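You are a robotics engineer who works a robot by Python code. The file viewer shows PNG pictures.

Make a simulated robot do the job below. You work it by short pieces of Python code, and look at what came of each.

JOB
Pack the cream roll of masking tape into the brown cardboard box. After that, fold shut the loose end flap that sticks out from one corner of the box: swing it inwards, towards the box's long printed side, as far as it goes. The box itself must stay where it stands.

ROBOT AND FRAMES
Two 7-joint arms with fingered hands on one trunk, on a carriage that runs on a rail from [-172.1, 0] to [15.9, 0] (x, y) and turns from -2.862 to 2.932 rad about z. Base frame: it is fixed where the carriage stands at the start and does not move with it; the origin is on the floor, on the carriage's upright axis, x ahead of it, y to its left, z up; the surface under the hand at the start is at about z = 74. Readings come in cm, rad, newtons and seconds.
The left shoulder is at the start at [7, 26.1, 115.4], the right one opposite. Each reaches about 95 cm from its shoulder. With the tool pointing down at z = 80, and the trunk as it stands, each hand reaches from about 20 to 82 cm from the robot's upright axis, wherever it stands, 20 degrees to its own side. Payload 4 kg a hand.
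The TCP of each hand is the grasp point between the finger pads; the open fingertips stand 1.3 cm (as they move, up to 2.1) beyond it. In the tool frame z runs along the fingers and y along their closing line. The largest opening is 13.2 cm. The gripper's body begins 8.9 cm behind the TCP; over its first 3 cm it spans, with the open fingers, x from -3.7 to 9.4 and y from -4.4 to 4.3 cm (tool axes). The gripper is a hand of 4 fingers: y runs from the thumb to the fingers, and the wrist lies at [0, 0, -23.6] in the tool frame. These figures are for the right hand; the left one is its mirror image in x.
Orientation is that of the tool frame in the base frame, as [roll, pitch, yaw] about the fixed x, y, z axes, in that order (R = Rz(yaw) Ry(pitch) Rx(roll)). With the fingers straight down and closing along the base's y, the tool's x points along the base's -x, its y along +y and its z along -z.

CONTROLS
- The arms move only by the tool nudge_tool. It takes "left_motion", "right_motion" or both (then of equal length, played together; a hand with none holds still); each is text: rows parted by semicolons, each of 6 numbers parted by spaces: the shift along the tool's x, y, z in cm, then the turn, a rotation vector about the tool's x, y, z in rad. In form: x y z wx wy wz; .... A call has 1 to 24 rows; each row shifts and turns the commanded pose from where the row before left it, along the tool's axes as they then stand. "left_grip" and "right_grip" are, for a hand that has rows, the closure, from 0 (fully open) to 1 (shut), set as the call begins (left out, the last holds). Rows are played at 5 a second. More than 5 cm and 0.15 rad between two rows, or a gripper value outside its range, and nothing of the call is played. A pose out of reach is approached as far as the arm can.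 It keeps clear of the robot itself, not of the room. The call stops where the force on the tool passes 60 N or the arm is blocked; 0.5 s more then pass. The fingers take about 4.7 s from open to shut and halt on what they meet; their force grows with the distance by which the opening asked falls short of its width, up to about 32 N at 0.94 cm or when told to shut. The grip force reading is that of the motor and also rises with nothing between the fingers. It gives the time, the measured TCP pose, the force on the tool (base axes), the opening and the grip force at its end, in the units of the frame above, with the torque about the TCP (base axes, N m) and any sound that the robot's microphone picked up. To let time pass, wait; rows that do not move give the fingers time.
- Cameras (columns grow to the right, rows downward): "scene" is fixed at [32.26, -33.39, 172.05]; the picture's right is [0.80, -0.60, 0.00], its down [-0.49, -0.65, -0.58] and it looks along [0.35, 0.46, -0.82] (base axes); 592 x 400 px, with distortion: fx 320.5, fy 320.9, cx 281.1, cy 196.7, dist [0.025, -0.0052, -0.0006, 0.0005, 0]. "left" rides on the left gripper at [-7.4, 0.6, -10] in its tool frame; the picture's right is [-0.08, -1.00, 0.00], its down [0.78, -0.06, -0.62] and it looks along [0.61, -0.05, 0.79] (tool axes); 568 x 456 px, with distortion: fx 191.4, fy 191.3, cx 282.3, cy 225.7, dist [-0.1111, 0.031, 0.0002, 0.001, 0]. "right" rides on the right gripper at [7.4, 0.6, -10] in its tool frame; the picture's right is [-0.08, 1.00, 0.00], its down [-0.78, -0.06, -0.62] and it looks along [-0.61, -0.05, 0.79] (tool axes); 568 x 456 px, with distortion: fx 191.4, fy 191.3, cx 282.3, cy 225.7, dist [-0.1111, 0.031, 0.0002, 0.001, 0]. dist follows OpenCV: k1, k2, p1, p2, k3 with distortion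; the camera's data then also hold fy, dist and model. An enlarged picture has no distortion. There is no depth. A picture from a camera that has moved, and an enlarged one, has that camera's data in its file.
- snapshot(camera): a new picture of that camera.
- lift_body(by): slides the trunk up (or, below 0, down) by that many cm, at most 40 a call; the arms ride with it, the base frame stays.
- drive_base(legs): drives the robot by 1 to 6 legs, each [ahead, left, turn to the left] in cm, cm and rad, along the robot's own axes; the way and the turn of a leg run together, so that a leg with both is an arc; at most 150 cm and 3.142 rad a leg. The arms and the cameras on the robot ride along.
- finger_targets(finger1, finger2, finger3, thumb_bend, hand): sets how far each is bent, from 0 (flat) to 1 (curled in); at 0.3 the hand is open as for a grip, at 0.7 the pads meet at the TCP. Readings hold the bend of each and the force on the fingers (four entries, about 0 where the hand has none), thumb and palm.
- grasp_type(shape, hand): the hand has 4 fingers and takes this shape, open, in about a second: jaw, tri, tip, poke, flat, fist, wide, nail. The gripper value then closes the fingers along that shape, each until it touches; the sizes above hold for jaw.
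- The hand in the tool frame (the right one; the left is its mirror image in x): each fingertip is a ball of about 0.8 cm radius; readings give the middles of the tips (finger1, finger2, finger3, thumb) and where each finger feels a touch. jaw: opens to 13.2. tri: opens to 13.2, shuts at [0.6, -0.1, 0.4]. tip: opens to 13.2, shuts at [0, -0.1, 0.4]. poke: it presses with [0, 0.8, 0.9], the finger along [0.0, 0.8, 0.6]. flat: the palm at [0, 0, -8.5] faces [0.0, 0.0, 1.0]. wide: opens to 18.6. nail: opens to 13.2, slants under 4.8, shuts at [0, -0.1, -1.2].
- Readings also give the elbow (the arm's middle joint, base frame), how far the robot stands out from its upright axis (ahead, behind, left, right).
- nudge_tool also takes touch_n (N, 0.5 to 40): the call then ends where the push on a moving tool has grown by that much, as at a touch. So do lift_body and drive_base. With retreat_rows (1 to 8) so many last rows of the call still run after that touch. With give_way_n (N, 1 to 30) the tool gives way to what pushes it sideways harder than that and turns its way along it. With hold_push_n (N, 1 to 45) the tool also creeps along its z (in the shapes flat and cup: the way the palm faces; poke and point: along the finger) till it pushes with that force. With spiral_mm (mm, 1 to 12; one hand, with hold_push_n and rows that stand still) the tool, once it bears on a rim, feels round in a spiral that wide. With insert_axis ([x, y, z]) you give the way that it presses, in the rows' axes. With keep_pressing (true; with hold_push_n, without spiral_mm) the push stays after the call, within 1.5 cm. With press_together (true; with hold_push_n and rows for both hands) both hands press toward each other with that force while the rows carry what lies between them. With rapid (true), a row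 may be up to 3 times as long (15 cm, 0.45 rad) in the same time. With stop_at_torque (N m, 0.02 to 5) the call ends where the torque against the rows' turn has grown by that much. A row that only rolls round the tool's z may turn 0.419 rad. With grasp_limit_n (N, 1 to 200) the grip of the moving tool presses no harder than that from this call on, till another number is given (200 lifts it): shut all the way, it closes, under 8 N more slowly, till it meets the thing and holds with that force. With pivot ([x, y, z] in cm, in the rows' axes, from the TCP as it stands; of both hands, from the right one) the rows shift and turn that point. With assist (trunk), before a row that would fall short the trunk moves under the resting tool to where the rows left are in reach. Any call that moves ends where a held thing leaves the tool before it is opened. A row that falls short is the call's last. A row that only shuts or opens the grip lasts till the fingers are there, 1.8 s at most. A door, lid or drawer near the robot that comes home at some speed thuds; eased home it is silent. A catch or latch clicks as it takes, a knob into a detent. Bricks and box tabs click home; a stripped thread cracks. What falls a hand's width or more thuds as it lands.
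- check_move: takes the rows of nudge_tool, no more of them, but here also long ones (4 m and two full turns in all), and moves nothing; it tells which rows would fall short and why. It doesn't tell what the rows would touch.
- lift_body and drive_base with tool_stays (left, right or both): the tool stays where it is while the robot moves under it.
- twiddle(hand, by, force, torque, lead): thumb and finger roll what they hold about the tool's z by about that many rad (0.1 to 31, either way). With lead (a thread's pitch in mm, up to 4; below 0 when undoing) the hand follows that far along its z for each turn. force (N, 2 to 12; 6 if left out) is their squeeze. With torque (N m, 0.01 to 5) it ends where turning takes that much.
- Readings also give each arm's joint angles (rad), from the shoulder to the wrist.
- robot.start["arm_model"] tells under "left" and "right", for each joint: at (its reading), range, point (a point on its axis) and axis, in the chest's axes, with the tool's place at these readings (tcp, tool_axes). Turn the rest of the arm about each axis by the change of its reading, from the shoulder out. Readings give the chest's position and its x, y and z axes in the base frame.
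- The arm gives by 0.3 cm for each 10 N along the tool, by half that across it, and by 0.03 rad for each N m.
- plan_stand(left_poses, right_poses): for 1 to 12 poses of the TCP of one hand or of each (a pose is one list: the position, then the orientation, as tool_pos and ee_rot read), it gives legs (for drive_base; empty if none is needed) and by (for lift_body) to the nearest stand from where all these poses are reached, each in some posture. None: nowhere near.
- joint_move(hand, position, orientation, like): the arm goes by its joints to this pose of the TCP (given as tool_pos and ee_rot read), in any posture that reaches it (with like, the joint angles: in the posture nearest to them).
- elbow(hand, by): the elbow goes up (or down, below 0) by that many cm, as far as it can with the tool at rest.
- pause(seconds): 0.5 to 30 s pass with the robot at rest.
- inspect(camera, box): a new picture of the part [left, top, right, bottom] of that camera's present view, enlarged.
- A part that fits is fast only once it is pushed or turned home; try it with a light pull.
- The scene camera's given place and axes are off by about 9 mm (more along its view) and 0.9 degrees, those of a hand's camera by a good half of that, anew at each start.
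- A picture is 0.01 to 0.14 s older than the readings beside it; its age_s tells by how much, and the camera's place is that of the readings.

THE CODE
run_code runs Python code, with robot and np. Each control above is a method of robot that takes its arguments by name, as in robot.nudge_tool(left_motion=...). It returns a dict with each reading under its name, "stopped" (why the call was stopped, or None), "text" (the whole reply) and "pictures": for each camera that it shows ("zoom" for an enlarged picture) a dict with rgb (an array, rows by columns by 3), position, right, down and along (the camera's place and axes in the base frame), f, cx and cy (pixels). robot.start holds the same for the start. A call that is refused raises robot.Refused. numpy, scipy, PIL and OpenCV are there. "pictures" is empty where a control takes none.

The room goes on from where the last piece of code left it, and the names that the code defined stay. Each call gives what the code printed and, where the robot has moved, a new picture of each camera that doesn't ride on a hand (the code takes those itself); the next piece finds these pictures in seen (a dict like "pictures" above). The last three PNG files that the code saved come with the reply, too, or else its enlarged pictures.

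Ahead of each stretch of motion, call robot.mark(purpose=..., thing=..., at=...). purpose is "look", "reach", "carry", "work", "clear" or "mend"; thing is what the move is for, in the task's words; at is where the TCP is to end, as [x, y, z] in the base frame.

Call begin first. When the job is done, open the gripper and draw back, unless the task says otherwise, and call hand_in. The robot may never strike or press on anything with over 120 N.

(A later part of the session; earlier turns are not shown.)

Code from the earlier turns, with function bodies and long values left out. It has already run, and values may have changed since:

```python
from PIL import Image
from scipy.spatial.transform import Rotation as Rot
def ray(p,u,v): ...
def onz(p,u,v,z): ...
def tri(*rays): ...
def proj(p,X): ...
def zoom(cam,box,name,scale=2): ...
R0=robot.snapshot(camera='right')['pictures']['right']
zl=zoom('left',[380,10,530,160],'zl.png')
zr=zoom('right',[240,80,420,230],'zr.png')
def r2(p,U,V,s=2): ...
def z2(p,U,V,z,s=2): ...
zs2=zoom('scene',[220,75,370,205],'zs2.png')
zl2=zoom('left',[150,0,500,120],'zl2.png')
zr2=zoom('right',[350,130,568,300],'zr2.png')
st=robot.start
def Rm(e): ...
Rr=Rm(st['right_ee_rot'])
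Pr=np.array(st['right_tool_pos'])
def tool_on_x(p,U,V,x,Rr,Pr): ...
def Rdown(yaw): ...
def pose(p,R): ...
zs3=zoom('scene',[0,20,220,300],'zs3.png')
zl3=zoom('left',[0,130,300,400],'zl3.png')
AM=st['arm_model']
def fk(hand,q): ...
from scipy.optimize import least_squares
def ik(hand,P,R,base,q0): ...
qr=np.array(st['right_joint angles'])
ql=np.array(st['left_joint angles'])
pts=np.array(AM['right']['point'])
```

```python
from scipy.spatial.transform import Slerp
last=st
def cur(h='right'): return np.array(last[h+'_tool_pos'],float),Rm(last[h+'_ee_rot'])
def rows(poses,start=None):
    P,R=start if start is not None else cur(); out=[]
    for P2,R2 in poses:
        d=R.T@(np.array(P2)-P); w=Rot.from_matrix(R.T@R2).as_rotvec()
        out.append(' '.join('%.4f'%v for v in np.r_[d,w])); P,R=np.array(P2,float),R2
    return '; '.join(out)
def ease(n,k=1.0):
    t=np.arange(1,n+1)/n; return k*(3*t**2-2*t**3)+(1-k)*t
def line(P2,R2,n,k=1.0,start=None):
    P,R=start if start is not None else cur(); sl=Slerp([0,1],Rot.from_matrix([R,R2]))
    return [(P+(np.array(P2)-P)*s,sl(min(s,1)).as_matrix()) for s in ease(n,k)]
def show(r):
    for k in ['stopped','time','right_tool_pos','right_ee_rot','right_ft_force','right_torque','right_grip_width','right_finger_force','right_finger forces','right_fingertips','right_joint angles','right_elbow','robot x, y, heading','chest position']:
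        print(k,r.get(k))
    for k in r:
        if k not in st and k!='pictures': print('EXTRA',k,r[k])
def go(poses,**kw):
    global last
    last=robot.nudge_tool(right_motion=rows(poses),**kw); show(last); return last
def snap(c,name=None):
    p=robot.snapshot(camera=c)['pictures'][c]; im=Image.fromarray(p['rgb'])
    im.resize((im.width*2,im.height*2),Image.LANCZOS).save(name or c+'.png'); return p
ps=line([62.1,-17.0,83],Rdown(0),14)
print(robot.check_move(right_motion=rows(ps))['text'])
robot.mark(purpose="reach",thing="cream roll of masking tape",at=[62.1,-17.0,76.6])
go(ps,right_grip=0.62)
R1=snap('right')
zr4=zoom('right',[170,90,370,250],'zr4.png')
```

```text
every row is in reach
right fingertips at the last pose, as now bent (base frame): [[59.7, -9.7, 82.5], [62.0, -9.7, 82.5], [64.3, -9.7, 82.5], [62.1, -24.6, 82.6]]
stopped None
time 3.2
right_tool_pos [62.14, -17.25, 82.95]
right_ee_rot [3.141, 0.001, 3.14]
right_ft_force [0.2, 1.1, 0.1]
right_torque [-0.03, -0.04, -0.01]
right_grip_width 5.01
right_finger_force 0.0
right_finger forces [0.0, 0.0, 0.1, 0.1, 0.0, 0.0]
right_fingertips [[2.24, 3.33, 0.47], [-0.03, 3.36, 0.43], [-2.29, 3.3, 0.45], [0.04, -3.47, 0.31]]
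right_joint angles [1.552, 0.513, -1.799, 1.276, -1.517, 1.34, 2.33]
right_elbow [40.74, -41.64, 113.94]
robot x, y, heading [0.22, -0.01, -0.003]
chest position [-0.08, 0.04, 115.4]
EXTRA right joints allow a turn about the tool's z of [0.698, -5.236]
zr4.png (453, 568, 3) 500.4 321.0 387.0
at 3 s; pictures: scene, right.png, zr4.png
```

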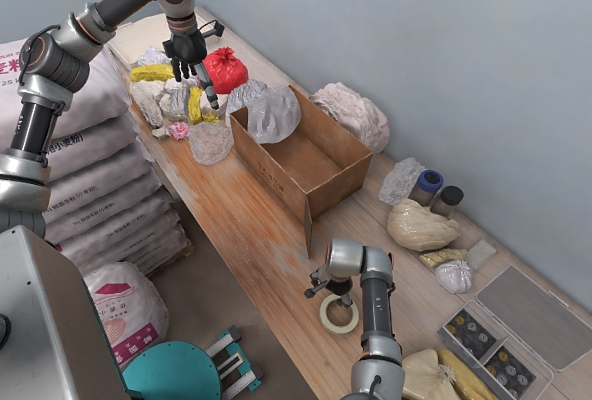

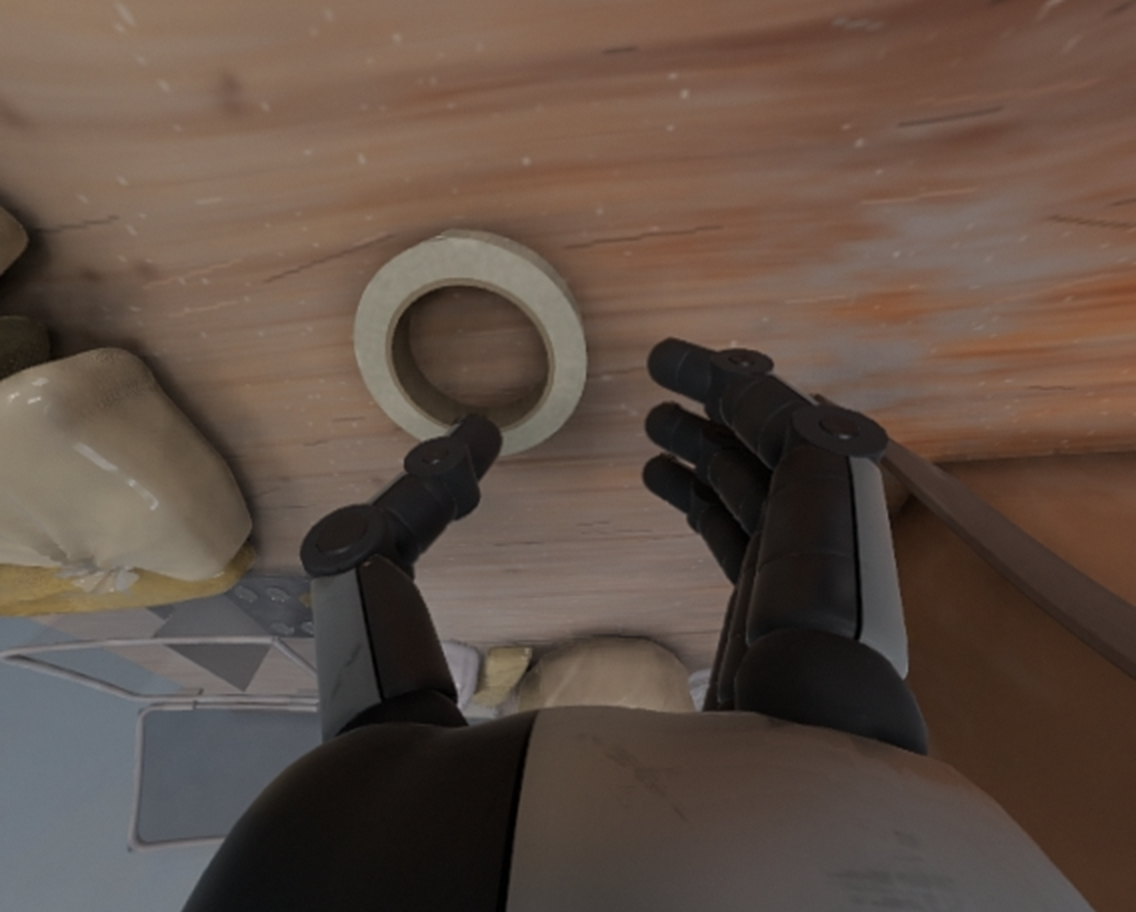

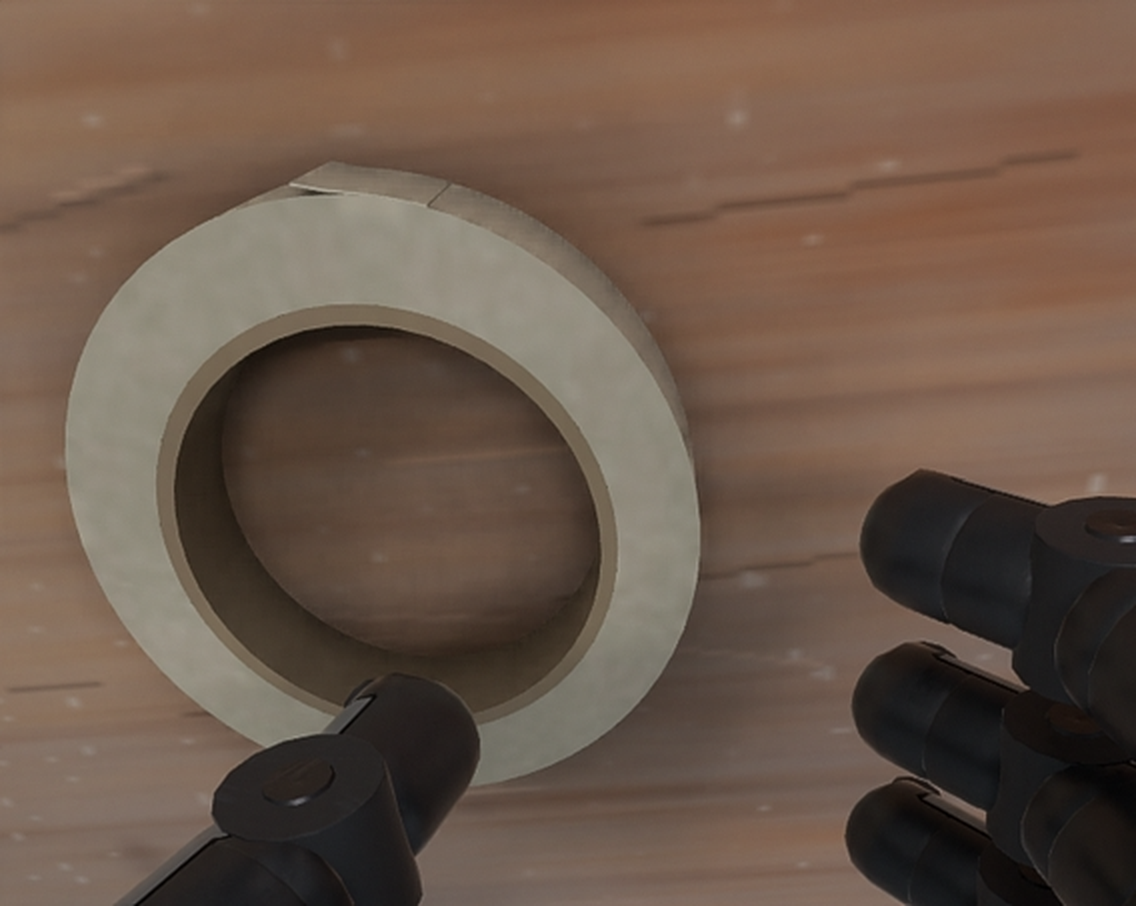

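```python
def circ(P):
    P=np.array(P)[:,:2]; A=np.c_[2*P,np.ones(len(P))]; s=np.linalg.lstsq(A,(P**2).sum(1),rcond=None)[0]
    return s[:2],np.sqrt(s[2]+s[:2]@s[:2])
o1=[(66,450),(130,280),(350,195),(560,280),(690,470),(680,640),(560,762),(150,665)]
i1=[(174,490),(230,368),(370,325),(540,405),(600,550),(540,680),(240,650)]
o0=[(102,340),(347,345),(235,478),(215,206)]
for z in [75.5,76,76.5,77,77.5]:
    print(z,circ([z2(zr4,*u,z) for u in o1]),circ([z2(zr4,*u,z) for u in i1]),circ([z2(zr,*u,z) for u in o0]))
print(tri(r2(zr4,737,118),r2(zr,404,163)))
print(tri(r2(R1,684,94),r2(zr,440,58)),tri(r2(R1,859,143),r2(zr,618,99)),tri(r2(R1,361,159),r2(zr,124,118)),tri(r2(R1,526,161),r2(zr,289,127)))
P,R=cur()
print((proj(zr4,P+np.array(last['right_fingertips'])@R.T)+.5)*2)
zs4=zoom('scene',[220,75,390,270],'zs4.png')
```

```text
75.5 (array([ 62.5 , -21.81]), np.float64(5.806514920177019)) (array([ 62.47, -21.81]), np.float64(3.9551095848695854)) (array([ 62.54, -21.62]), np.float64(5.668991218480572))
76 (array([ 62.28, -21.66]), np.float64(5.639948227114596)) (array([ 62.24, -21.66]), np.float64(3.841652626038499)) (array([ 62.44, -21.59]), np.float64(5.615811188288483))
76.5 (array([ 62.05, -21.51]), np.float64(5.473381534051374)) (array([ 62.02, -21.51]), np.float64(3.7281956672060717)) (array([ 62.35, -21.56]), np.float64(5.562631158096191))
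77 (array([ 61.82, -21.35]), np.float64(5.306814840988562)) (array([ 61.79, -21.35]), np.float64(3.6147387083744413)) (array([ 62.25, -21.53]), np.float64(5.50945112790468))
77.5 (array([ 61.6, -21.2]), np.float64(5.14024814792505)) (array([ 61.56, -21.2 ]), np.float64(3.501281749542907)) (array([ 62.15, -21.5 ]), np.float64(5.45627109771214))
(array([ 51.43, -19.11, 132.92]), [0.49391984127340866, 0.493919841273404])
(array([ 52.54, -11.84,  74.6 ]), [0.07515982928775218, 0.07515982928775782]) (array([54.42, -4.23, 73.79]), [0.12201181623983803, 0.12201181623983742]) (array([ 53.45, -24.96,  73.81]), [0.12317761704082514, 0.1231776170408294]) (array([ 54.28, -18.  ,  75.16]), [0.10647790078223122, 0.10647790078223156])
[[902.28 560.6 ]
 [890.5  725.65]
 [873.82 855.77]
 [358.48 759.67]]
zs4.png (399, 592, 3) 658.7 247.2 248.6
at 3 s; pictures: zs4.png
```

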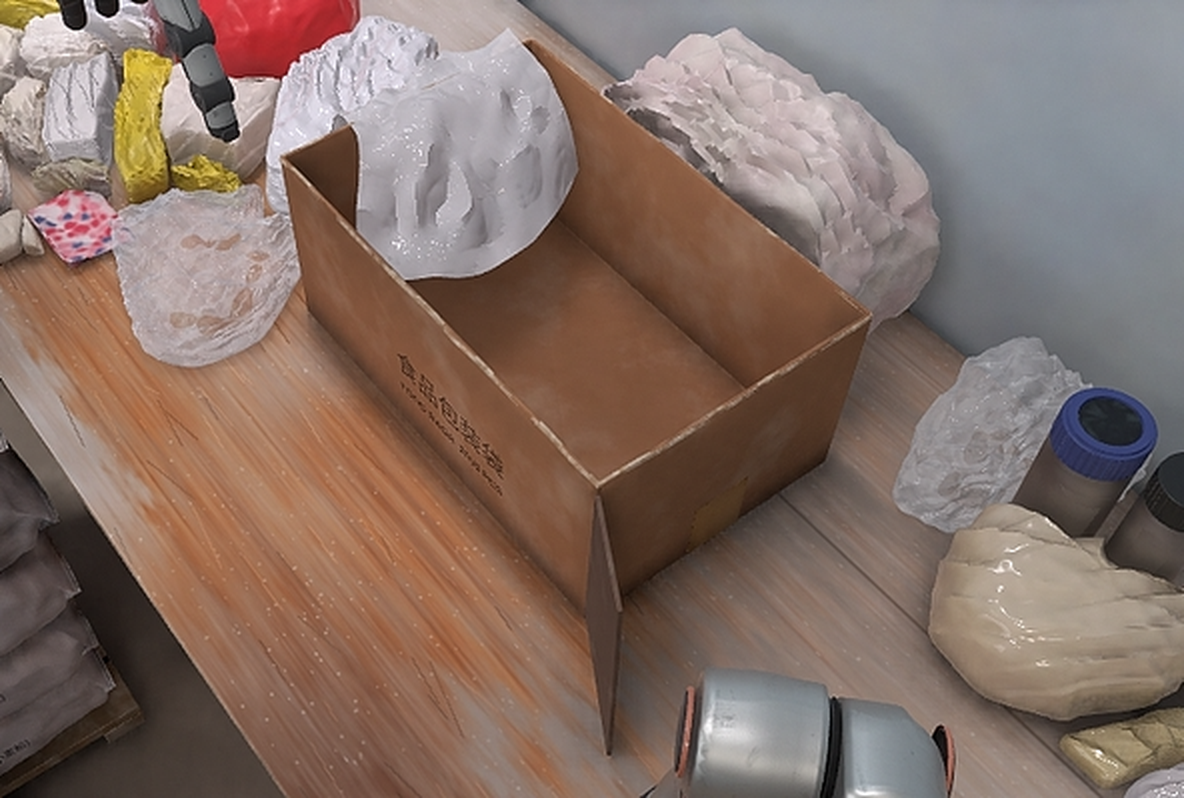

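```python
S1=robot.snapshot(camera='scene')['pictures']['scene']
robot.mark(purpose="reach",thing="cream roll of masking tape",at=[62.2,-17.2,75.8])
go(line([62.2,-17.15,75.8],Rdown(0),8,k=0.5),touch_n=4)
if last['stopped'] is None:
    go([cur()]*7,right_grip=1.0,grasp_limit_n=22)
R2=snap('right')
```

```text
stopped None
time 6.5
right_tool_pos [62.14, -17.23, 75.81]
right_ee_rot [3.141, 0.001, 3.138]
right_ft_force [-0.2, 0.0, -0.7]
right_torque [0.01, 0.0, -0.01]
right_grip_width 5.01
right_finger_force 0.1
right_finger forces [0.0, 0.1, 0.0, 0.1, 0.0, 0.0]
right_fingertips [[2.24, 3.33, 0.47], [-0.03, 3.36, 0.43], [-2.29, 3.3, 0.45], [0.04, -3.47, 0.31]]
right_joint angles [1.442, 0.475, -1.82, 1.194, -1.566, 1.243, 2.304]
right_elbow [40.97, -40.29, 110.29]
robot x, y, heading [0.22, -0.01, -0.003]
chest position [-0.09, 0.03, 115.4]
EXTRA right joints allow a turn about the tool's z of [0.698, -5.236]
stopped None
time 10.2
right_tool_pos [62.15, -17.22, 75.8]
right_ee_rot [3.139, 0.001, 3.14]
right_ft_force [0.9, -0.1, 0.1]
right_torque [0.03, 0.0, 0.01]
right_grip_width 1.14
right_finger_force 15.3
right_finger forces [4.3, 3.6, 5.1, 0.0, 12.8, 0.1]
right_fingertips [[2.29, 0.77, 0.46], [0.03, 1.41, 0.39], [-2.33, 0.87, 0.47], [0.02, -1.63, 0.27]]
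right_joint angles [1.442, 0.476, -1.82, 1.194, -1.566, 1.241, 2.304]
right_elbow [41.21, -40.37, 109.88]
robot x, y, heading [0.22, -0.01, -0.003]
chest position [-0.08, 0.03, 115.4]
EXTRA left_mean force [0.09, -0.19, -0.13]
EXTRA right_mean force [0.06, 0.01, 0.05]
EXTRA right_touch [[2.08, 0.28, 0.48], [0.09, 0.82, 0.38], [-2.26, 0.27, 0.54], [-0.22, -0.89, 0.36]]
EXTRA right joints allow a turn about the tool's z of [0.698, -5.236]
at 10 s; pictures: scene, right.png
```

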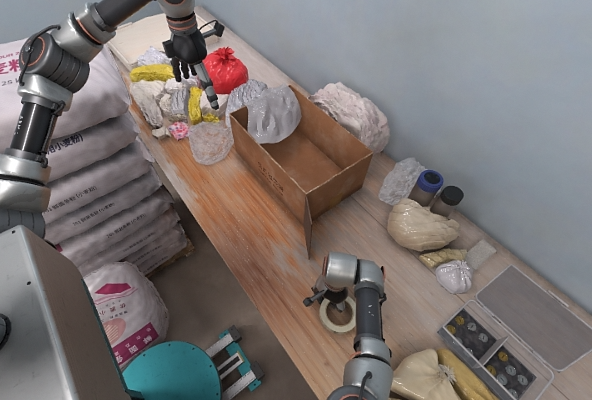

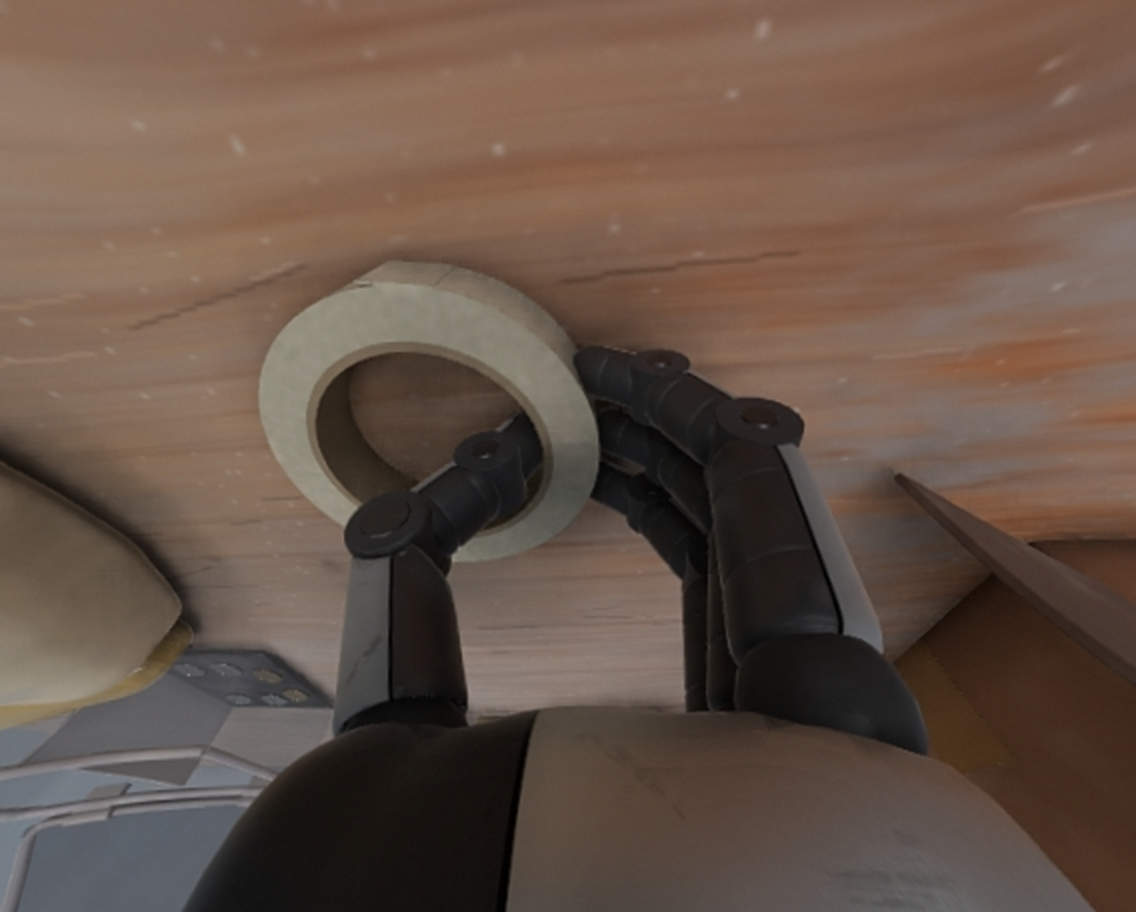

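```python
print('flap free bottom',tri(r2(R2,896,475),r2(R1,817,398),r2(zr,620,401)))
def bez(ctrl,R2_,n,k=1.0):
    from math import comb
    P,R=cur(); C=np.array([P]+[np.array(c,float) for c in ctrl]); m=len(C)-1
    t=np.linspace(0,1,400); B=np.stack([comb(m,i)*t**i*(1-t)**(m-i) for i in range(m+1)],1)@C
    L=np.r_[0,np.cumsum(np.linalg.norm(np.diff(B,axis=0),axis=1))]; L/=L[-1]
    sl=Slerp([0,1],Rot.from_matrix([R,R2_]))
    return [(np.array([np.interp(s,L,B[:,j]) for j in range(3)]),sl(min(s,1)).as_matrix()) for s in ease(n,k)]
robot.mark(purpose="carry",thing="cream roll of masking tape",at=[84,21.5,76.4])
go(bez([[62.2,-17.2,95],[70.9,-14.3,101]],Rdown(0.35),13))
R3=snap('right')
```

```text
flap free bottom (array([66.47, -2.59, 73.93]), [0.1070883622248468, 0.14843840324989163, 0.12173893899572429])
stopped None
time 13.1
right_tool_pos [70.77, -13.78, 101.03]
right_ee_rot [3.139, -0.008, -2.79]
right_ft_force [-0.1, 0.2, -0.4]
right_torque [0.02, 0.02, 0.02]
right_grip_width 1.09
right_finger_force 22.4
right_finger forces [5.8, 5.7, 7.1, 0.1, 18.5, 0.1]
right_fingertips [[2.29, 0.77, 0.46], [0.01, 1.29, 0.39], [-2.33, 0.87, 0.47], [0.02, -1.63, 0.27]]
right_joint angles [1.747, 0.243, -1.686, 0.724, -1.401, 1.658, 1.698]
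right_elbow [43.48, -31.98, 121.49]
robot x, y, heading [0.22, -0.01, -0.003]
chest position [-0.07, 0.05, 115.4]
EXTRA right_touch [[2.14, 0.23, 0.49], [0.14, 0.82, 0.5], [-2.24, 0.32, 0.48], [-0.12, -0.91, 0.33]]
EXTRA right joints allow a turn about the tool's z of [1.222, -4.712]
at 13 s; pictures: scene, right.png
```

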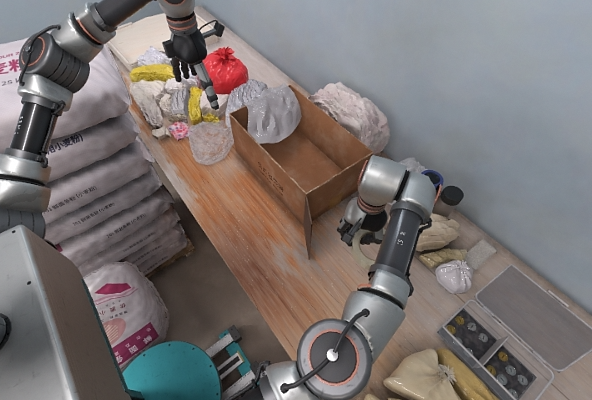

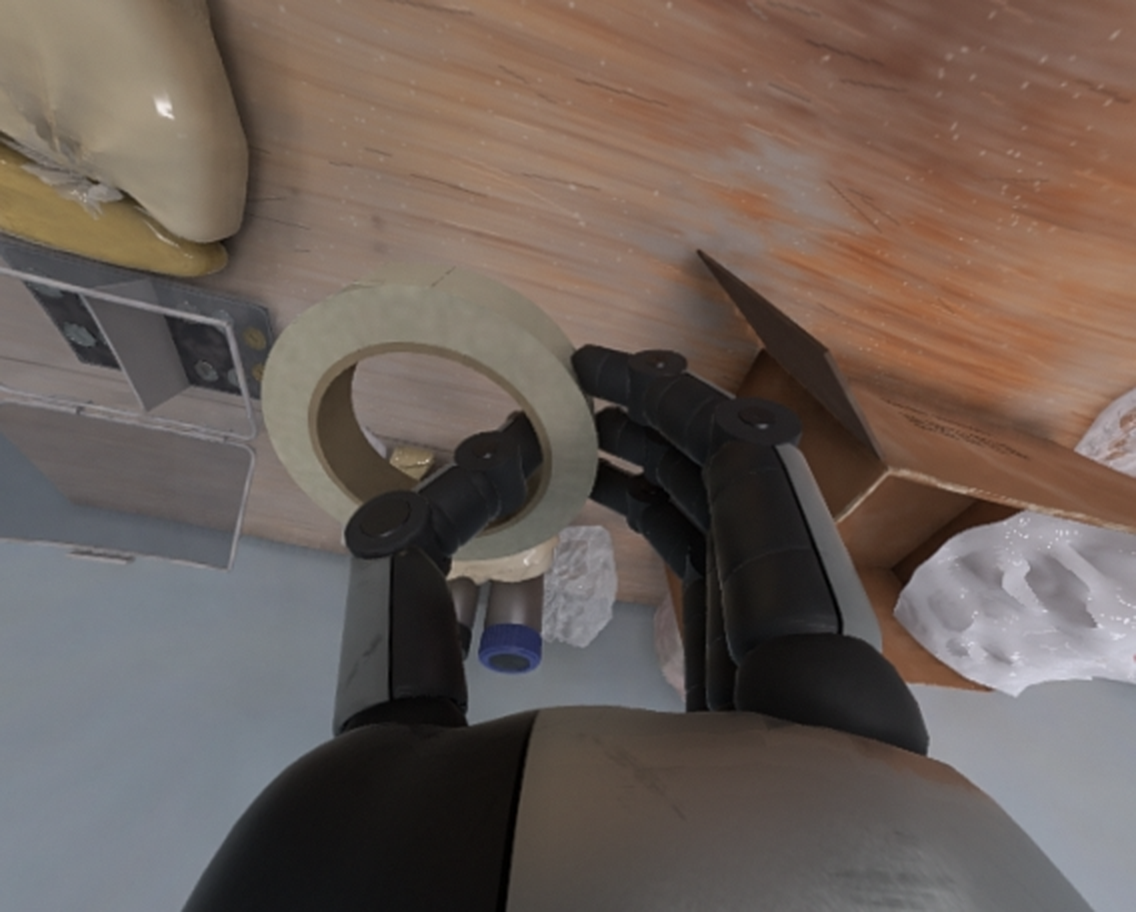

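```python
zr5=zoom('right',[320,105,500,275],'zr5.png')
last=robot.drive_base(legs=[[15,0,0],[0,0,0.495]]); show(last)
R4=snap('right'); L4=snap('left')
```

```text
zr5.png (453, 568, 3) 461.3 -51.8 321.7
stopped None
time 16.3
right_tool_pos [83.99, 21.26, 101.0]
right_ee_rot [-3.14, -0.006, -2.298]
right_ft_force [-0.5, -0.4, -1.2]
right_torque [0.02, 0.02, -0.02]
right_grip_width 1.09
right_finger_force 21.9
right_finger forces [5.9, 5.7, 7.2, 0.0, 18.4, 0.0]
right_fingertips [[2.29, 0.77, 0.46], [0.01, 1.29, 0.39], [-2.33, 0.87, 0.47], [0.02, -1.63, 0.27]]
right_joint angles [1.747, 0.244, -1.686, 0.73, -1.403, 1.656, 1.702]
right_elbow [68.22, -7.92, 121.87]
robot x, y, heading [14.7, 0.05, 0.492]
chest position [14.84, 0.08, 115.32]
EXTRA right_touch [[2.12, 0.16, 0.62], [0.1, 0.82, 0.38], [-2.21, 0.21, 0.47], [-0.05, -0.94, 0.3]]
at 16 s; pictures: scene, zr5.png, right.png, left.png
```

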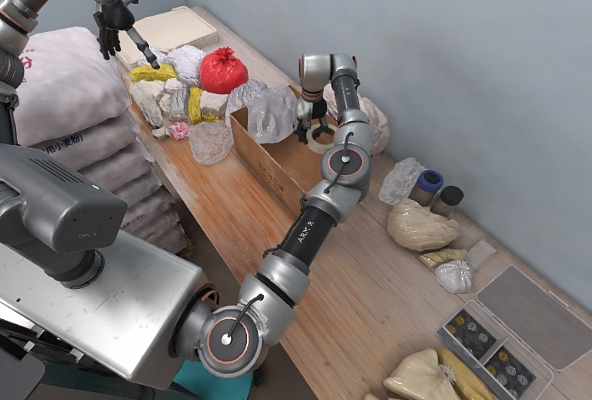

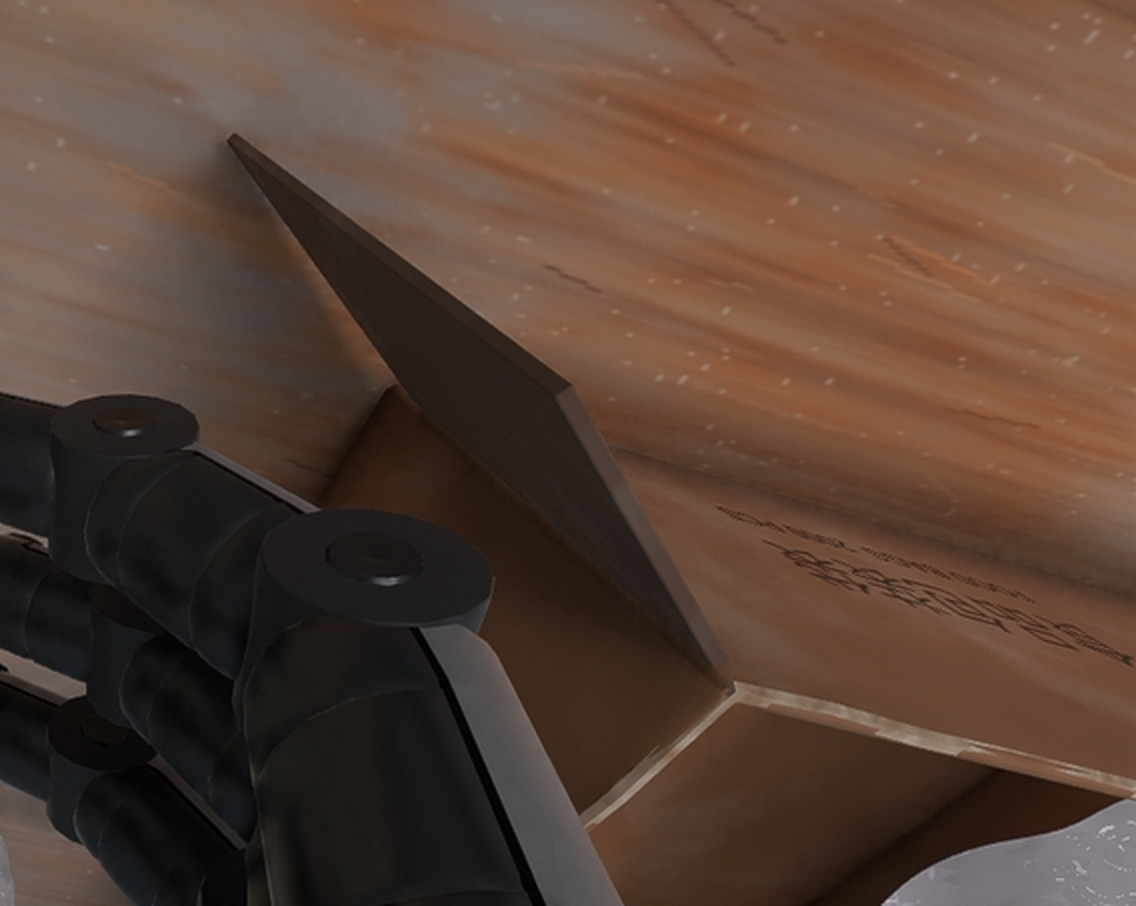

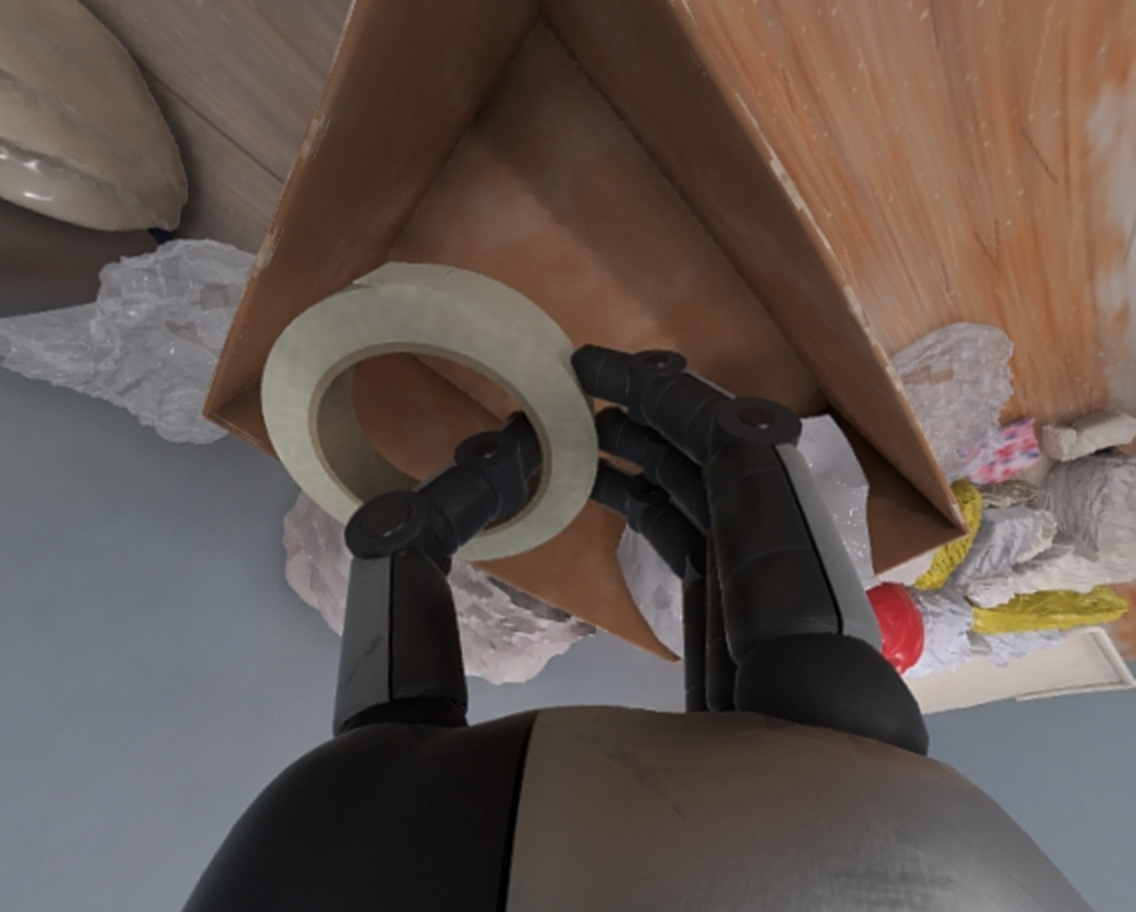

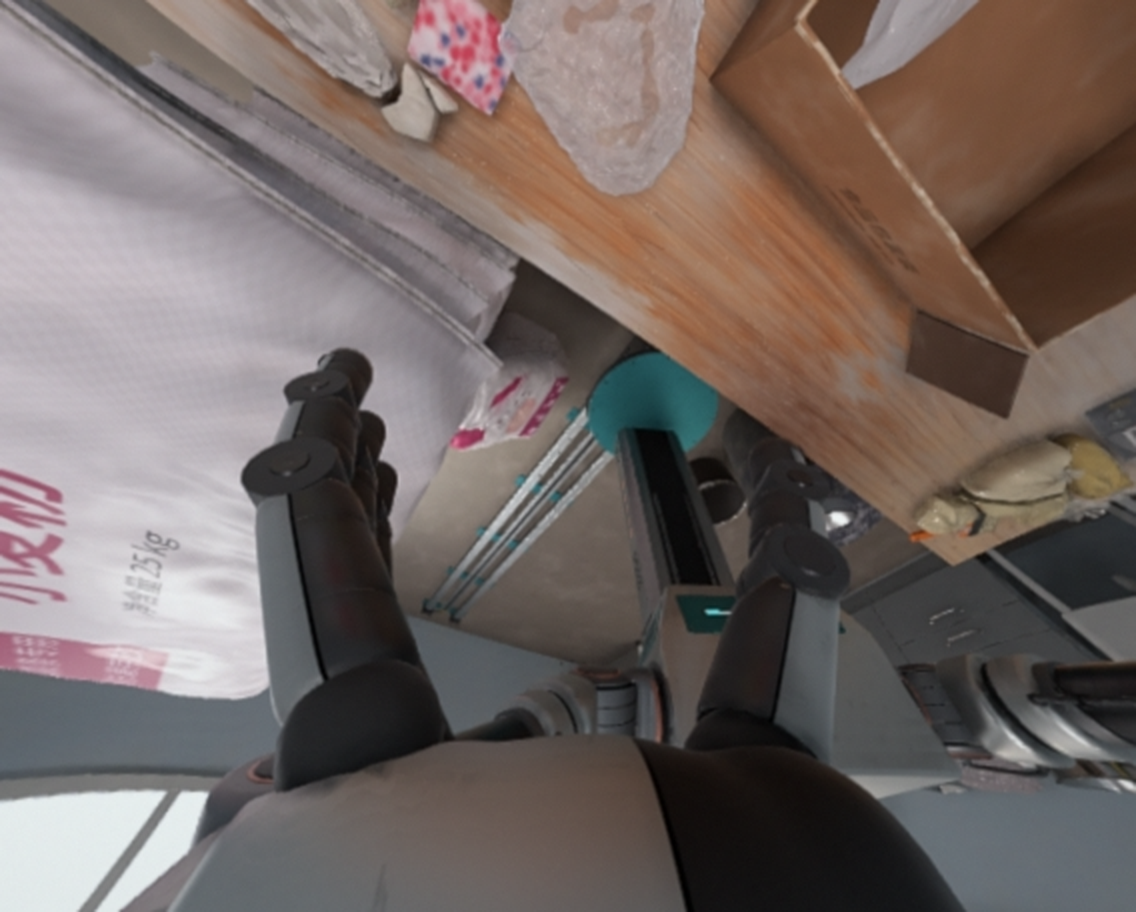

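```python
for uv in [(357,0),(265,260),(205,413),(680,0),(790,180),(967,533),(680,660)]: print(uv,z2(R4,*uv,93.3))
print('floor corner',z2(R4,540,15,74.5))
ps=line([84.5,21.8,79.0],Rdown(0.85),12)
c=robot.check_move(right_motion=rows(ps+[(np.array([84.5,21.8,75.5]),Rdown(0.85))])); print(c['text'])
q,e,pp=ik('right',[84.5,21.8,76],Rdown(0.85),(14.84,0.495,115.3),np.array(last['right_joint angles'])); print(q,e,pp)
```

```text
(357, 0) [79.88  8.05 93.3 ]
(265, 260) [90.   8.4 93.3]
(205, 413) [101.17   8.32  93.3 ]
(680, 0) [72.67 15.56 93.3 ]
(790, 180) [72.46 22.63 93.3 ]
(967, 533) [72.5  53.94 93.3 ]
(680, 660) [100.54  54.48  93.3 ]
floor corner [73.29  8.62 74.5 ]
every row is in reach
right fingertips at the last pose, as now bent (base frame): [[82.3, 20.6, 75.0], [83.4, 22.7, 75.1], [85.3, 24.1, 75.0], [85.6, 20.7, 75.2]]
[ 1.39  0.17 -1.75  0.57 -1.49  1.31  1.62] 0.0025198843500235726 [[ 29.93 -13.22 115.3 ]
 [ 33.4  -19.65 115.3 ]
 [ 43.84 -16.18 113.32]
 [ 67.13  -5.24 108.04]
 [ 75.99   0.82 105.53]
 [ 84.5   21.8   99.64]
 [ 84.5   21.8   94.14]]
at 16 s; pictures: scene
```

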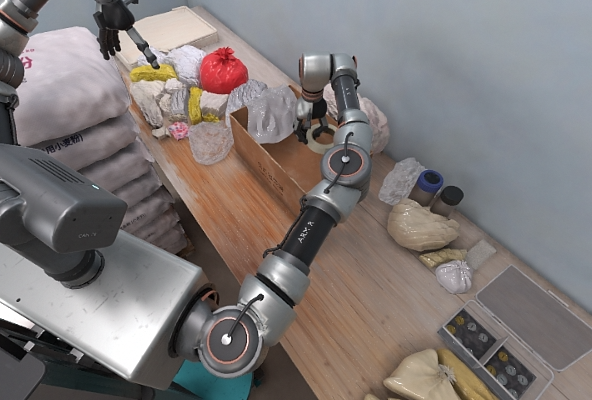

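```python
robot.mark(purpose="carry",thing="cream roll of masking tape",at=[84.5,21.8,76.2])
go(ps)
if last['stopped'] is None:
    go(line([84.5,21.8,75.5],Rdown(0.85),12,k=0),touch_n=2.5)
print(last['text'][:300])
R5=snap('right')
```

```text
stopped None
time 18.9
right_tool_pos [84.37, 21.77, 78.91]
right_ee_rot [3.141, -0.004, -2.291]
right_ft_force [-0.6, 0.1, -0.6]
right_torque [-0.03, -0.01, 0.01]
right_grip_width 1.09
right_finger_force 22.6
right_finger forces [6.0, 5.7, 7.2, 0.0, 18.5, 0.0]
right_fingertips [[2.29, 0.77, 0.46], [0.01, 1.29, 0.39], [-2.32, 0.83, 0.4], [0.02, -1.63, 0.27]]
right_joint angles [1.431, 0.194, -1.737, 0.625, -1.492, 1.347, 1.644]
right_elbow [67.67, -5.91, 109.68]
robot x, y, heading [14.7, 0.05, 0.492]
chest position [14.92, -0.04, 115.45]
EXTRA right_touch [[2.12, 0.18, 0.44], [0.06, 0.79, 0.38], [-2.15, 0.25, 0.51], [-0.15, -0.8, 0.31]]
EXTRA right joints allow a turn about the tool's z of [1.222, -4.538]
stopped stopped in row 11 (right hand): the force on the tool changed by as much as was asked; the commanded pose now lies on the row's line, as far along as the tool got
time 21.7
right_tool_pos [84.6, 21.73, 76.3]
right_ee_rot [-3.141, -0.002, -2.291]
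right_ft_force [0.0, 0.7, 0.1]
right_torque [0.04, 0.03, -0.01]
right_grip_width 1.1
right_finger_force 22.0
right_finger forces [6.2, 5.9, 7.3, 0.0, 18.9, 0.0]
right_fingertips [[2.29, 0.77, 0.46], [0.01, 1.29, 0.39], [-2.27, 0.84, 0.46], [0.02, -1.63, 0.27]]
right_joint angles [1.391, 0.171, -1.74, 0.569, -1.497, 1.314, 1.614]
right_elbow [67.3, -5.3, 108.0]
robot x, y, heading [14.7, 0.05, 0.492]
chest position [14.89, -0.05, 115.44]
EXTRA right_touch [[2.12, 0.22, 0.49], [0.04, 0.76, 0.4], [-2.14, 0.28, 0.45], [-0.08, -0.81, 0.32]]
EXTRA right joints allow a turn about the tool's z of [1.396, -4.538]
EXTRA stopped in row 11 (right hand) the force on the tool changed by as much as was asked; the commanded pose now lies on the row's line, as far along as the tool got
time: 21.7
left_tool_pos: [49.08, 57.67, 122.54]
left_ee_rot: [3.141, 0.0, -2.648]
left_ft_force: [-0.3, 0.3, -0.3]
left_torque: [-0.03, 0.02, 0.03]
left_grip_width: 13.17
left_finger_force: 0.1
left_shape: jaw
left_bend: [0.3, 0.3, 0.3, 0.3]
left_finger forces: [0.0, 0.0, 0.0, 0.0, 0.0, 0.0]
left_f
at 22 s; pictures: scene, right.png
```

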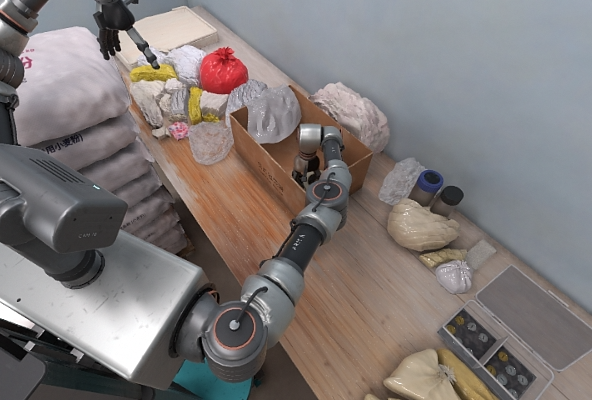

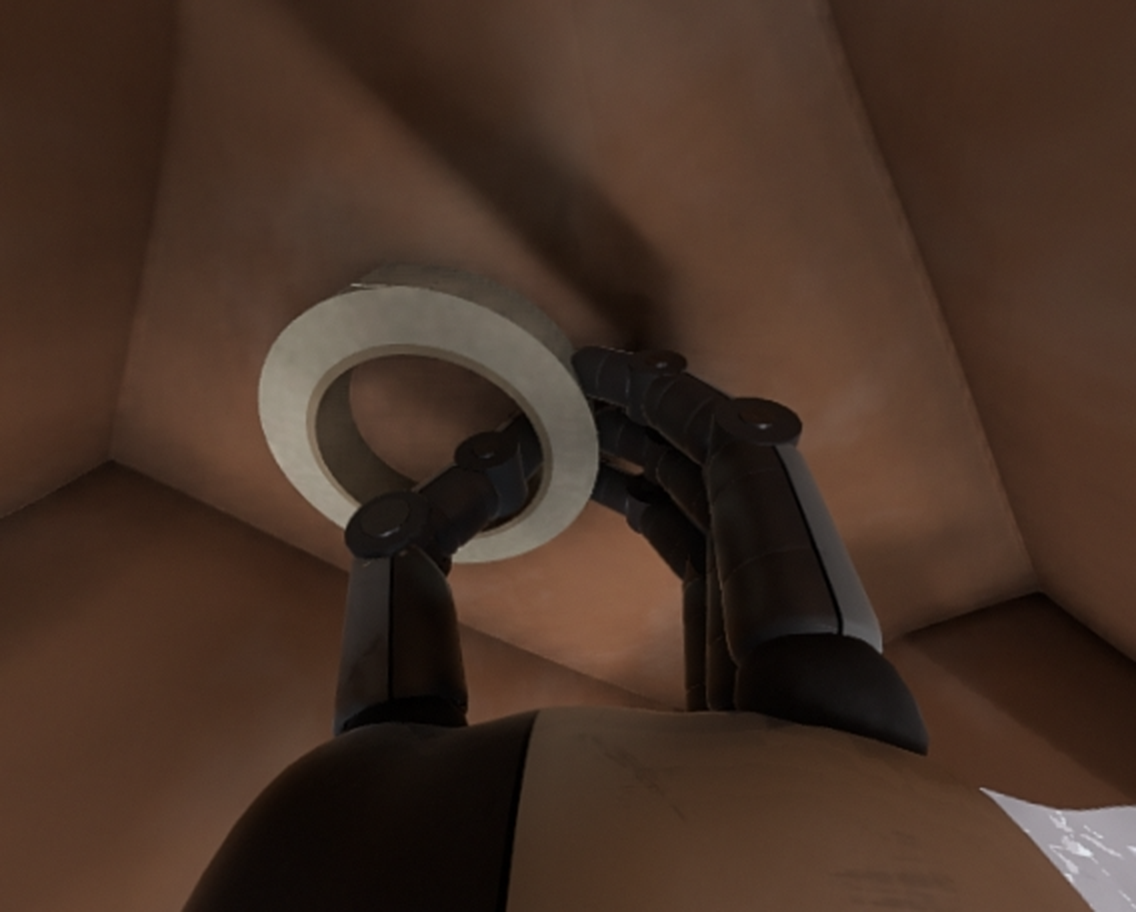

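```python
print('free top',tri(r2(zr5,563,389),r2(zr,814,567),r2(zl,746,537)))
print('free bot',tri(r2(zr5,232,138),r2(zr,620,401),r2(R2,896,475),r2(zl,405,557)))
for z in [92.5,93,93.5]:
    print(z,'free',z2(zr5,563,389,z),'hinge',z2(zr5,720,664,z),'corner',z2(zr5,730,687,z+.4), 'L4', z2(L4,1008,417,z),z2(L4,1029,353,z),z2(L4,1034,349,z+.4))
print('bottom corner',z2(zr5,390,388,74.2),z2(zr5,232,138,74.6))
H=np.array([72.0,7.2])
q=np.array(last['right_joint angles'])
for ang,yaw in [(237,100),(200,75),(160,48),(120,20),(90,0),(237,147)]:
    a=np.radians(ang); u=np.array([np.cos(a),np.sin(a)]); n=np.array([-np.sin(a),np.cos(a)])
    P=np.r_[H+7*u+4*n,88]
    q,e,pp=ik('right',P,Rdown(np.radians(yaw)),(14.84,0.495,115.3),q); print(ang,P,q,round(e,2),pp[3])
P,R=cur()
for U,V,x in [(385,518,1.1),(487,450,1.0),(760,415,3.4),(660,361,3.3),(600,372,2.3)]:
    print(tool_on_x(R5,U,V,x,R,P))
```

```text
free top (array([66.78, -1.22, 93.79]), [0.39727688718485354, 0.39997941756002137, 0.7434564531578957])
free bot (array([65.66, -3.26, 74.99]), [0.509534887302467, 0.5971331402509694, 0.44079469088790063, 0.9671475239791677])
92.5 free [67.38 -0.33 92.5 ] hinge [72.5   8.67 92.5 ] corner [72.87  8.99 92.9 ] L4 [66.73 -2.91 92.5 ] [71.87  5.88 92.5 ] [72.21  6.56 92.9 ]
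93 free [67.29 -0.75 93.  ] hinge [72.27  8.01 93.  ] corner [72.62  8.31 93.4 ] L4 [66.59 -2.1  93.  ] [71.67  6.57 93.  ] [71.99  7.25 93.4 ]
93.5 free [67.19 -1.16 93.5 ] hinge [72.04  7.35 93.5 ] corner [72.37  7.63 93.9 ] L4 [66.45 -1.3  93.5 ] [71.46  7.27 93.5 ] [71.78  7.94 93.9 ]
bottom corner [72.73  7.97 74.2 ] [66.17 -2.92 74.6 ]
237 [71.54 -0.85 88.  ] [ 1.61  0.96 -1.72  1.83 -1.58  1.45  1.19] 0.01 [ 68.08 -33.62 115.73]
200 [66.79  1.05 88.  ] [ 1.61  0.91 -1.72  1.94 -1.6   1.45  1.79] 0.0 [ 68.74 -31.86 115.71]
160 [64.05  5.84 88.  ] [ 1.6   0.76 -1.71  1.92 -1.59  1.45  2.39] 0.0 [ 70.14 -26.57 115.61]
120 [65.04 11.26 88.  ] [ 1.59  0.62 -1.7   1.77 -1.58  1.46  2.87] 0.0 [ 70.76 -21.23 115.45]
90 [68.  14.2 88. ] [ 2.04  0.36 -2.4   1.64 -1.08  0.96  2.99] 0.02 [ 67.56 -13.95 129.39]
237 [71.54 -0.85 88.  ] [ 2.05  0.83 -2.35  1.84 -1.34  1.11  0.33] 0.01 [ 67.57 -30.66 125.76]
[ 1.1  -4.05 -4.2 ]
[ 1.   -2.01 -1.68]
[ 3.4   3.97 -4.3 ]
[ 3.3   2.66 -1.6 ]
[2.3  1.31 0.  ]
at 22 s; pictures: none, as the robot has not moved
```

```python
H=np.array([71.9,7.3])
tip=np.array([-2.3,0.8,0.5])
def pushpose(ang,r=7.8,z=86.5,tilt=22,gap=0.0):
    a=np.radians(ang); u=np.array([np.cos(a),np.sin(a)]); n=np.array([-np.sin(a),np.cos(a)])
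    yaw=22+(ang-90)*(130-22)/(238-90)
    R=Rot.from_euler('z',np.radians(yaw)).as_matrix()@Rot.from_euler('y',-np.radians(tilt)).as_matrix()@np.diag([-1.,1,-1])
    T=np.r_[H+r*u+(1.05+gap)*n,z]
    return T-R@tip,R
q=np.array(last['right_joint angles'])
for ang in [250,238,200,160,120,90,85]:
    P,R=pushpose(ang); q,e,pp=ik('right',P,R,(14.84,0.495,115.3),q); print(ang,P,R[:,2],q,round(e,2),pp[3])
sph=[([x,y,z],r) for x in (-2.4,0,2.4) for y,z,r in [(0.8,.5,.85),(2.4,-1.6,1.1),(3.9,-4.3,1.2),(3.5,-8.5,1.4)]]+[([0,-y,z],r) for y,z,r in [(1,.4,.85),(2,-1.7,1.1),(4,-4.2,1.2),(3.5,-8.5,1.4)]]+[([0,0,-13],4.6),([8.3,.6,-11.2],2.5)]
def clear(P,R,fa=238):
    segs=[((72.2,7.8),(101,8)),((72.2,7.8),(72.2,54)),(H,H+11*np.array([np.cos(np.radians(fa)),np.sin(np.radians(fa))]))]
    out=[]
    for a,b in segs:
        a=np.array(a);b=np.array(b);m=1e9
        for c,r in sph:
            X=P+R@np.array(c); t=np.clip((X[:2]-a)@(b-a)/((b-a)@(b-a)),0,1)
            m=min(m,np.hypot(np.linalg.norm(X[:2]-a-t*(b-a)),max(0,X[2]-93.6))-r)
        out.append(m)
    return np.array(out)
Ps,Rs=pushpose(238,gap=2.0); print(Ps)
sv=last; last=dict(sv); last['right_tool_pos']=[84.4,21.4,96]
way=bez([[84,20,104],[Ps[0]+1,Ps[1],107],[Ps[0]+.5,Ps[1]-.5,97],Ps],Rs,19,k=0.8)
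last=sv
for P,R in way: print(P,clear(P,R))
for ang in [238,200,160,120,90]: print(ang,clear(*pushpose(ang),fa=ang))
allp=[(np.array([84.4,21.4,96]),cur()[1])]+way[1::2]+[way[-1]]+[pushpose(a) for a in np.linspace(238,86,12)]
print(robot.check_move(right_motion=rows(allp))['text'])
```

```text
250 [72.49 -1.32 86.1 ] [-0.28  0.25 -0.93] [ 1.34  1.07 -1.52  1.64 -1.31  1.35  0.15] 0.01 [ 65.93 -37.52 110.77]
238 [70.76 -1.13 86.1 ] [-0.24  0.29 -0.93] [ 1.34  1.12 -1.53  1.74 -1.34  1.28  0.35] 0.0 [ 65.09 -39.01 110.95]
200 [66.2   1.55 86.1 ] [-0.08  0.37 -0.93] [ 1.33  1.15 -1.52  2.01 -1.56  1.11  1.1 ] 0.01 [ 64.49 -39.98 111.07]
160 [64.3   6.53 86.1 ] [ 0.11  0.36 -0.93] [ 1.32  0.98 -1.46  2.13 -1.88  1.2   1.96] 0.01 [ 67.2  -34.68 109.86]
120 [65.97 11.35 86.1 ] [ 0.27  0.26 -0.93] [ 1.32  0.75 -1.42  2.06 -2.07  1.43  2.6 ] 0.0 [ 69.52 -26.56 108.56]
90 [69.   13.49 86.1 ] [ 0.35  0.14 -0.93] [ 1.33  0.63 -1.4   1.92 -2.13  1.58  2.93] 0.0 [ 70.02 -21.83 108.04]
85 [69.58 13.67 86.1 ] [ 0.36  0.12 -0.93] [ 1.33  0.61 -1.4   1.89 -2.13  1.6   2.98] 0.0 [ 70.04 -21.22 107.98]
[72.46 -2.19 86.1 ]
[84.34 21.23 96.66] [11.45  8.82 15.08]
[84.14 20.73 97.68] [11.15  9.18 15.28]
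[83.72 19.77 98.86] [10.56  9.57 14.59]
[ 83.07  18.34 100.  ] [ 9.74  9.83 13.57]
[ 82.22  16.5  101.  ] [ 8.81  9.82 12.35]
[ 81.22  14.35 101.78] [ 7.96  9.69 11.08]
[ 80.08  11.95 102.3 ] [7.4  9.41 9.93]
[ 78.86   9.38 102.49] [7.28 8.92 9.08]
[ 77.59   6.75 102.28] [7.43 8.62 8.68]
[ 76.33   4.18 101.56] [7.26 7.88 7.94]
[ 75.16   1.85 100.25] [6.85 7.06 6.76]
[74.18 -0.01 98.35] [6.65 6.67 5.21]
[73.48 -1.25 96.05] [6.67 6.67 3.55]
[73.04 -1.91 93.68] [7.04 7.04 2.55]
[72.79 -2.2  91.45] [7.51 7.51 2.06]
[72.64 -2.28 89.52] [7.77 7.77 2.07]
[72.55 -2.26 87.94] [7.72 7.91 2.09]
[72.49 -2.22 86.78] [7.56 7.98 2.11]
[72.46 -2.19 86.1 ] [7.46 8.02 2.11]
238 [6.39 6.81 0.11]
200 [5.96 5.96 0.11]
160 [4.8  4.8  0.11]
120 [3.41 3.41 0.11]
90 [2.25 0.41 0.11]
every row is in reach
right fingertips at the last pose, as now bent (base frame): [[67.3, 13.8, 84.8], [69.1, 14.9, 85.7], [71.3, 15.2, 86.5], [70.0, 12.2, 85.8]]
at 22 s; pictures: scene
```

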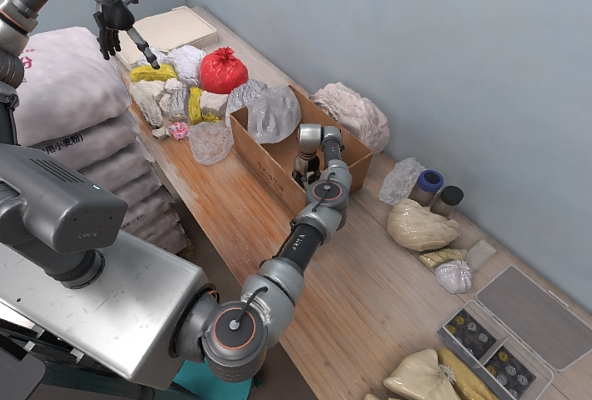

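```python
def pushpose(ang,r=7.8,z=86.5,tilt=25,gap=0.0):
    a=np.radians(ang); u=np.array([np.cos(a),np.sin(a)]); n=np.array([-np.sin(a),np.cos(a)])
    yaw=29+(ang-90)*(130-29)/(238-90)
    R=Rot.from_euler('z',np.radians(yaw)).as_matrix()@Rot.from_euler('y',-np.radians(tilt)).as_matrix()@np.diag([-1.,1,-1])
    T=np.r_[H+r*u+(1.05+gap)*n,z]
    return T-R@tip,R
robot.mark(purpose="clear",thing="cream roll of masking tape",at=[84.5,21.5,96])
go([cur()]*3+line([84.5,21.5,96],Rdown(0.85),10),right_grip=0.7) if False else None
go([cur()],right_grip=0.7)
assert last['right_grip_width']>3
go(line([84.5,21.5,96],Rdown(0.85),9))
R6=snap('right')
```

```text
stopped None
time 23.0
right_tool_pos [84.6, 21.73, 76.28]
right_ee_rot [-3.141, -0.002, -2.291]
right_ft_force [-0.1, 0.1, 0.8]
right_torque [-0.03, 0.02, -0.01]
right_grip_width 3.89
right_finger_force 0.1
right_finger forces [0.0, 0.0, 0.1, 0.1, 0.1, 0.0]
right_fingertips [[2.33, 2.74, 0.52], [0.0, 2.75, 0.45], [-2.33, 2.74, 0.49], [-0.04, -2.94, 0.4]]
right_joint angles [1.391, 0.171, -1.74, 0.569, -1.497, 1.314, 1.614]
right_elbow [67.3, -5.3, 108.0]
robot x, y, heading [14.7, 0.05, 0.492]
chest position [14.9, -0.05, 115.45]
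EXTRA left_mean force [-0.02, 0.14, -0.27]
EXTRA right_mean force [-0.15, 0.2, 0.65]
EXTRA right joints allow a turn about the tool's z of [1.396, -4.538]
stopped None
time 25.2
right_tool_pos [84.33, 21.39, 96.13]
right_ee_rot [-3.141, 0.005, -2.29]
right_ft_force [0.1, -0.3, -0.7]
right_torque [0.01, -0.03, 0.0]
right_grip_width 3.94
right_finger_force 0.0
right_finger forces [0.0, 0.0, 0.1, 0.0, 0.0, 0.0]
right_fingertips [[2.27, 2.8, 0.56], [0.0, 2.75, 0.45], [-2.43, 2.87, 0.52], [-0.04, -2.94, 0.4]]
right_joint angles [1.674, 0.255, -1.681, 0.75, -1.443, 1.583, 1.702]
right_elbow [68.7, -8.13, 118.82]
robot x, y, heading [14.7, 0.05, 0.492]
chest position [14.9, -0.05, 115.45]
EXTRA right joints allow a turn about the tool's z of [1.222, -4.712]
at 25 s; pictures: scene, right.png
```

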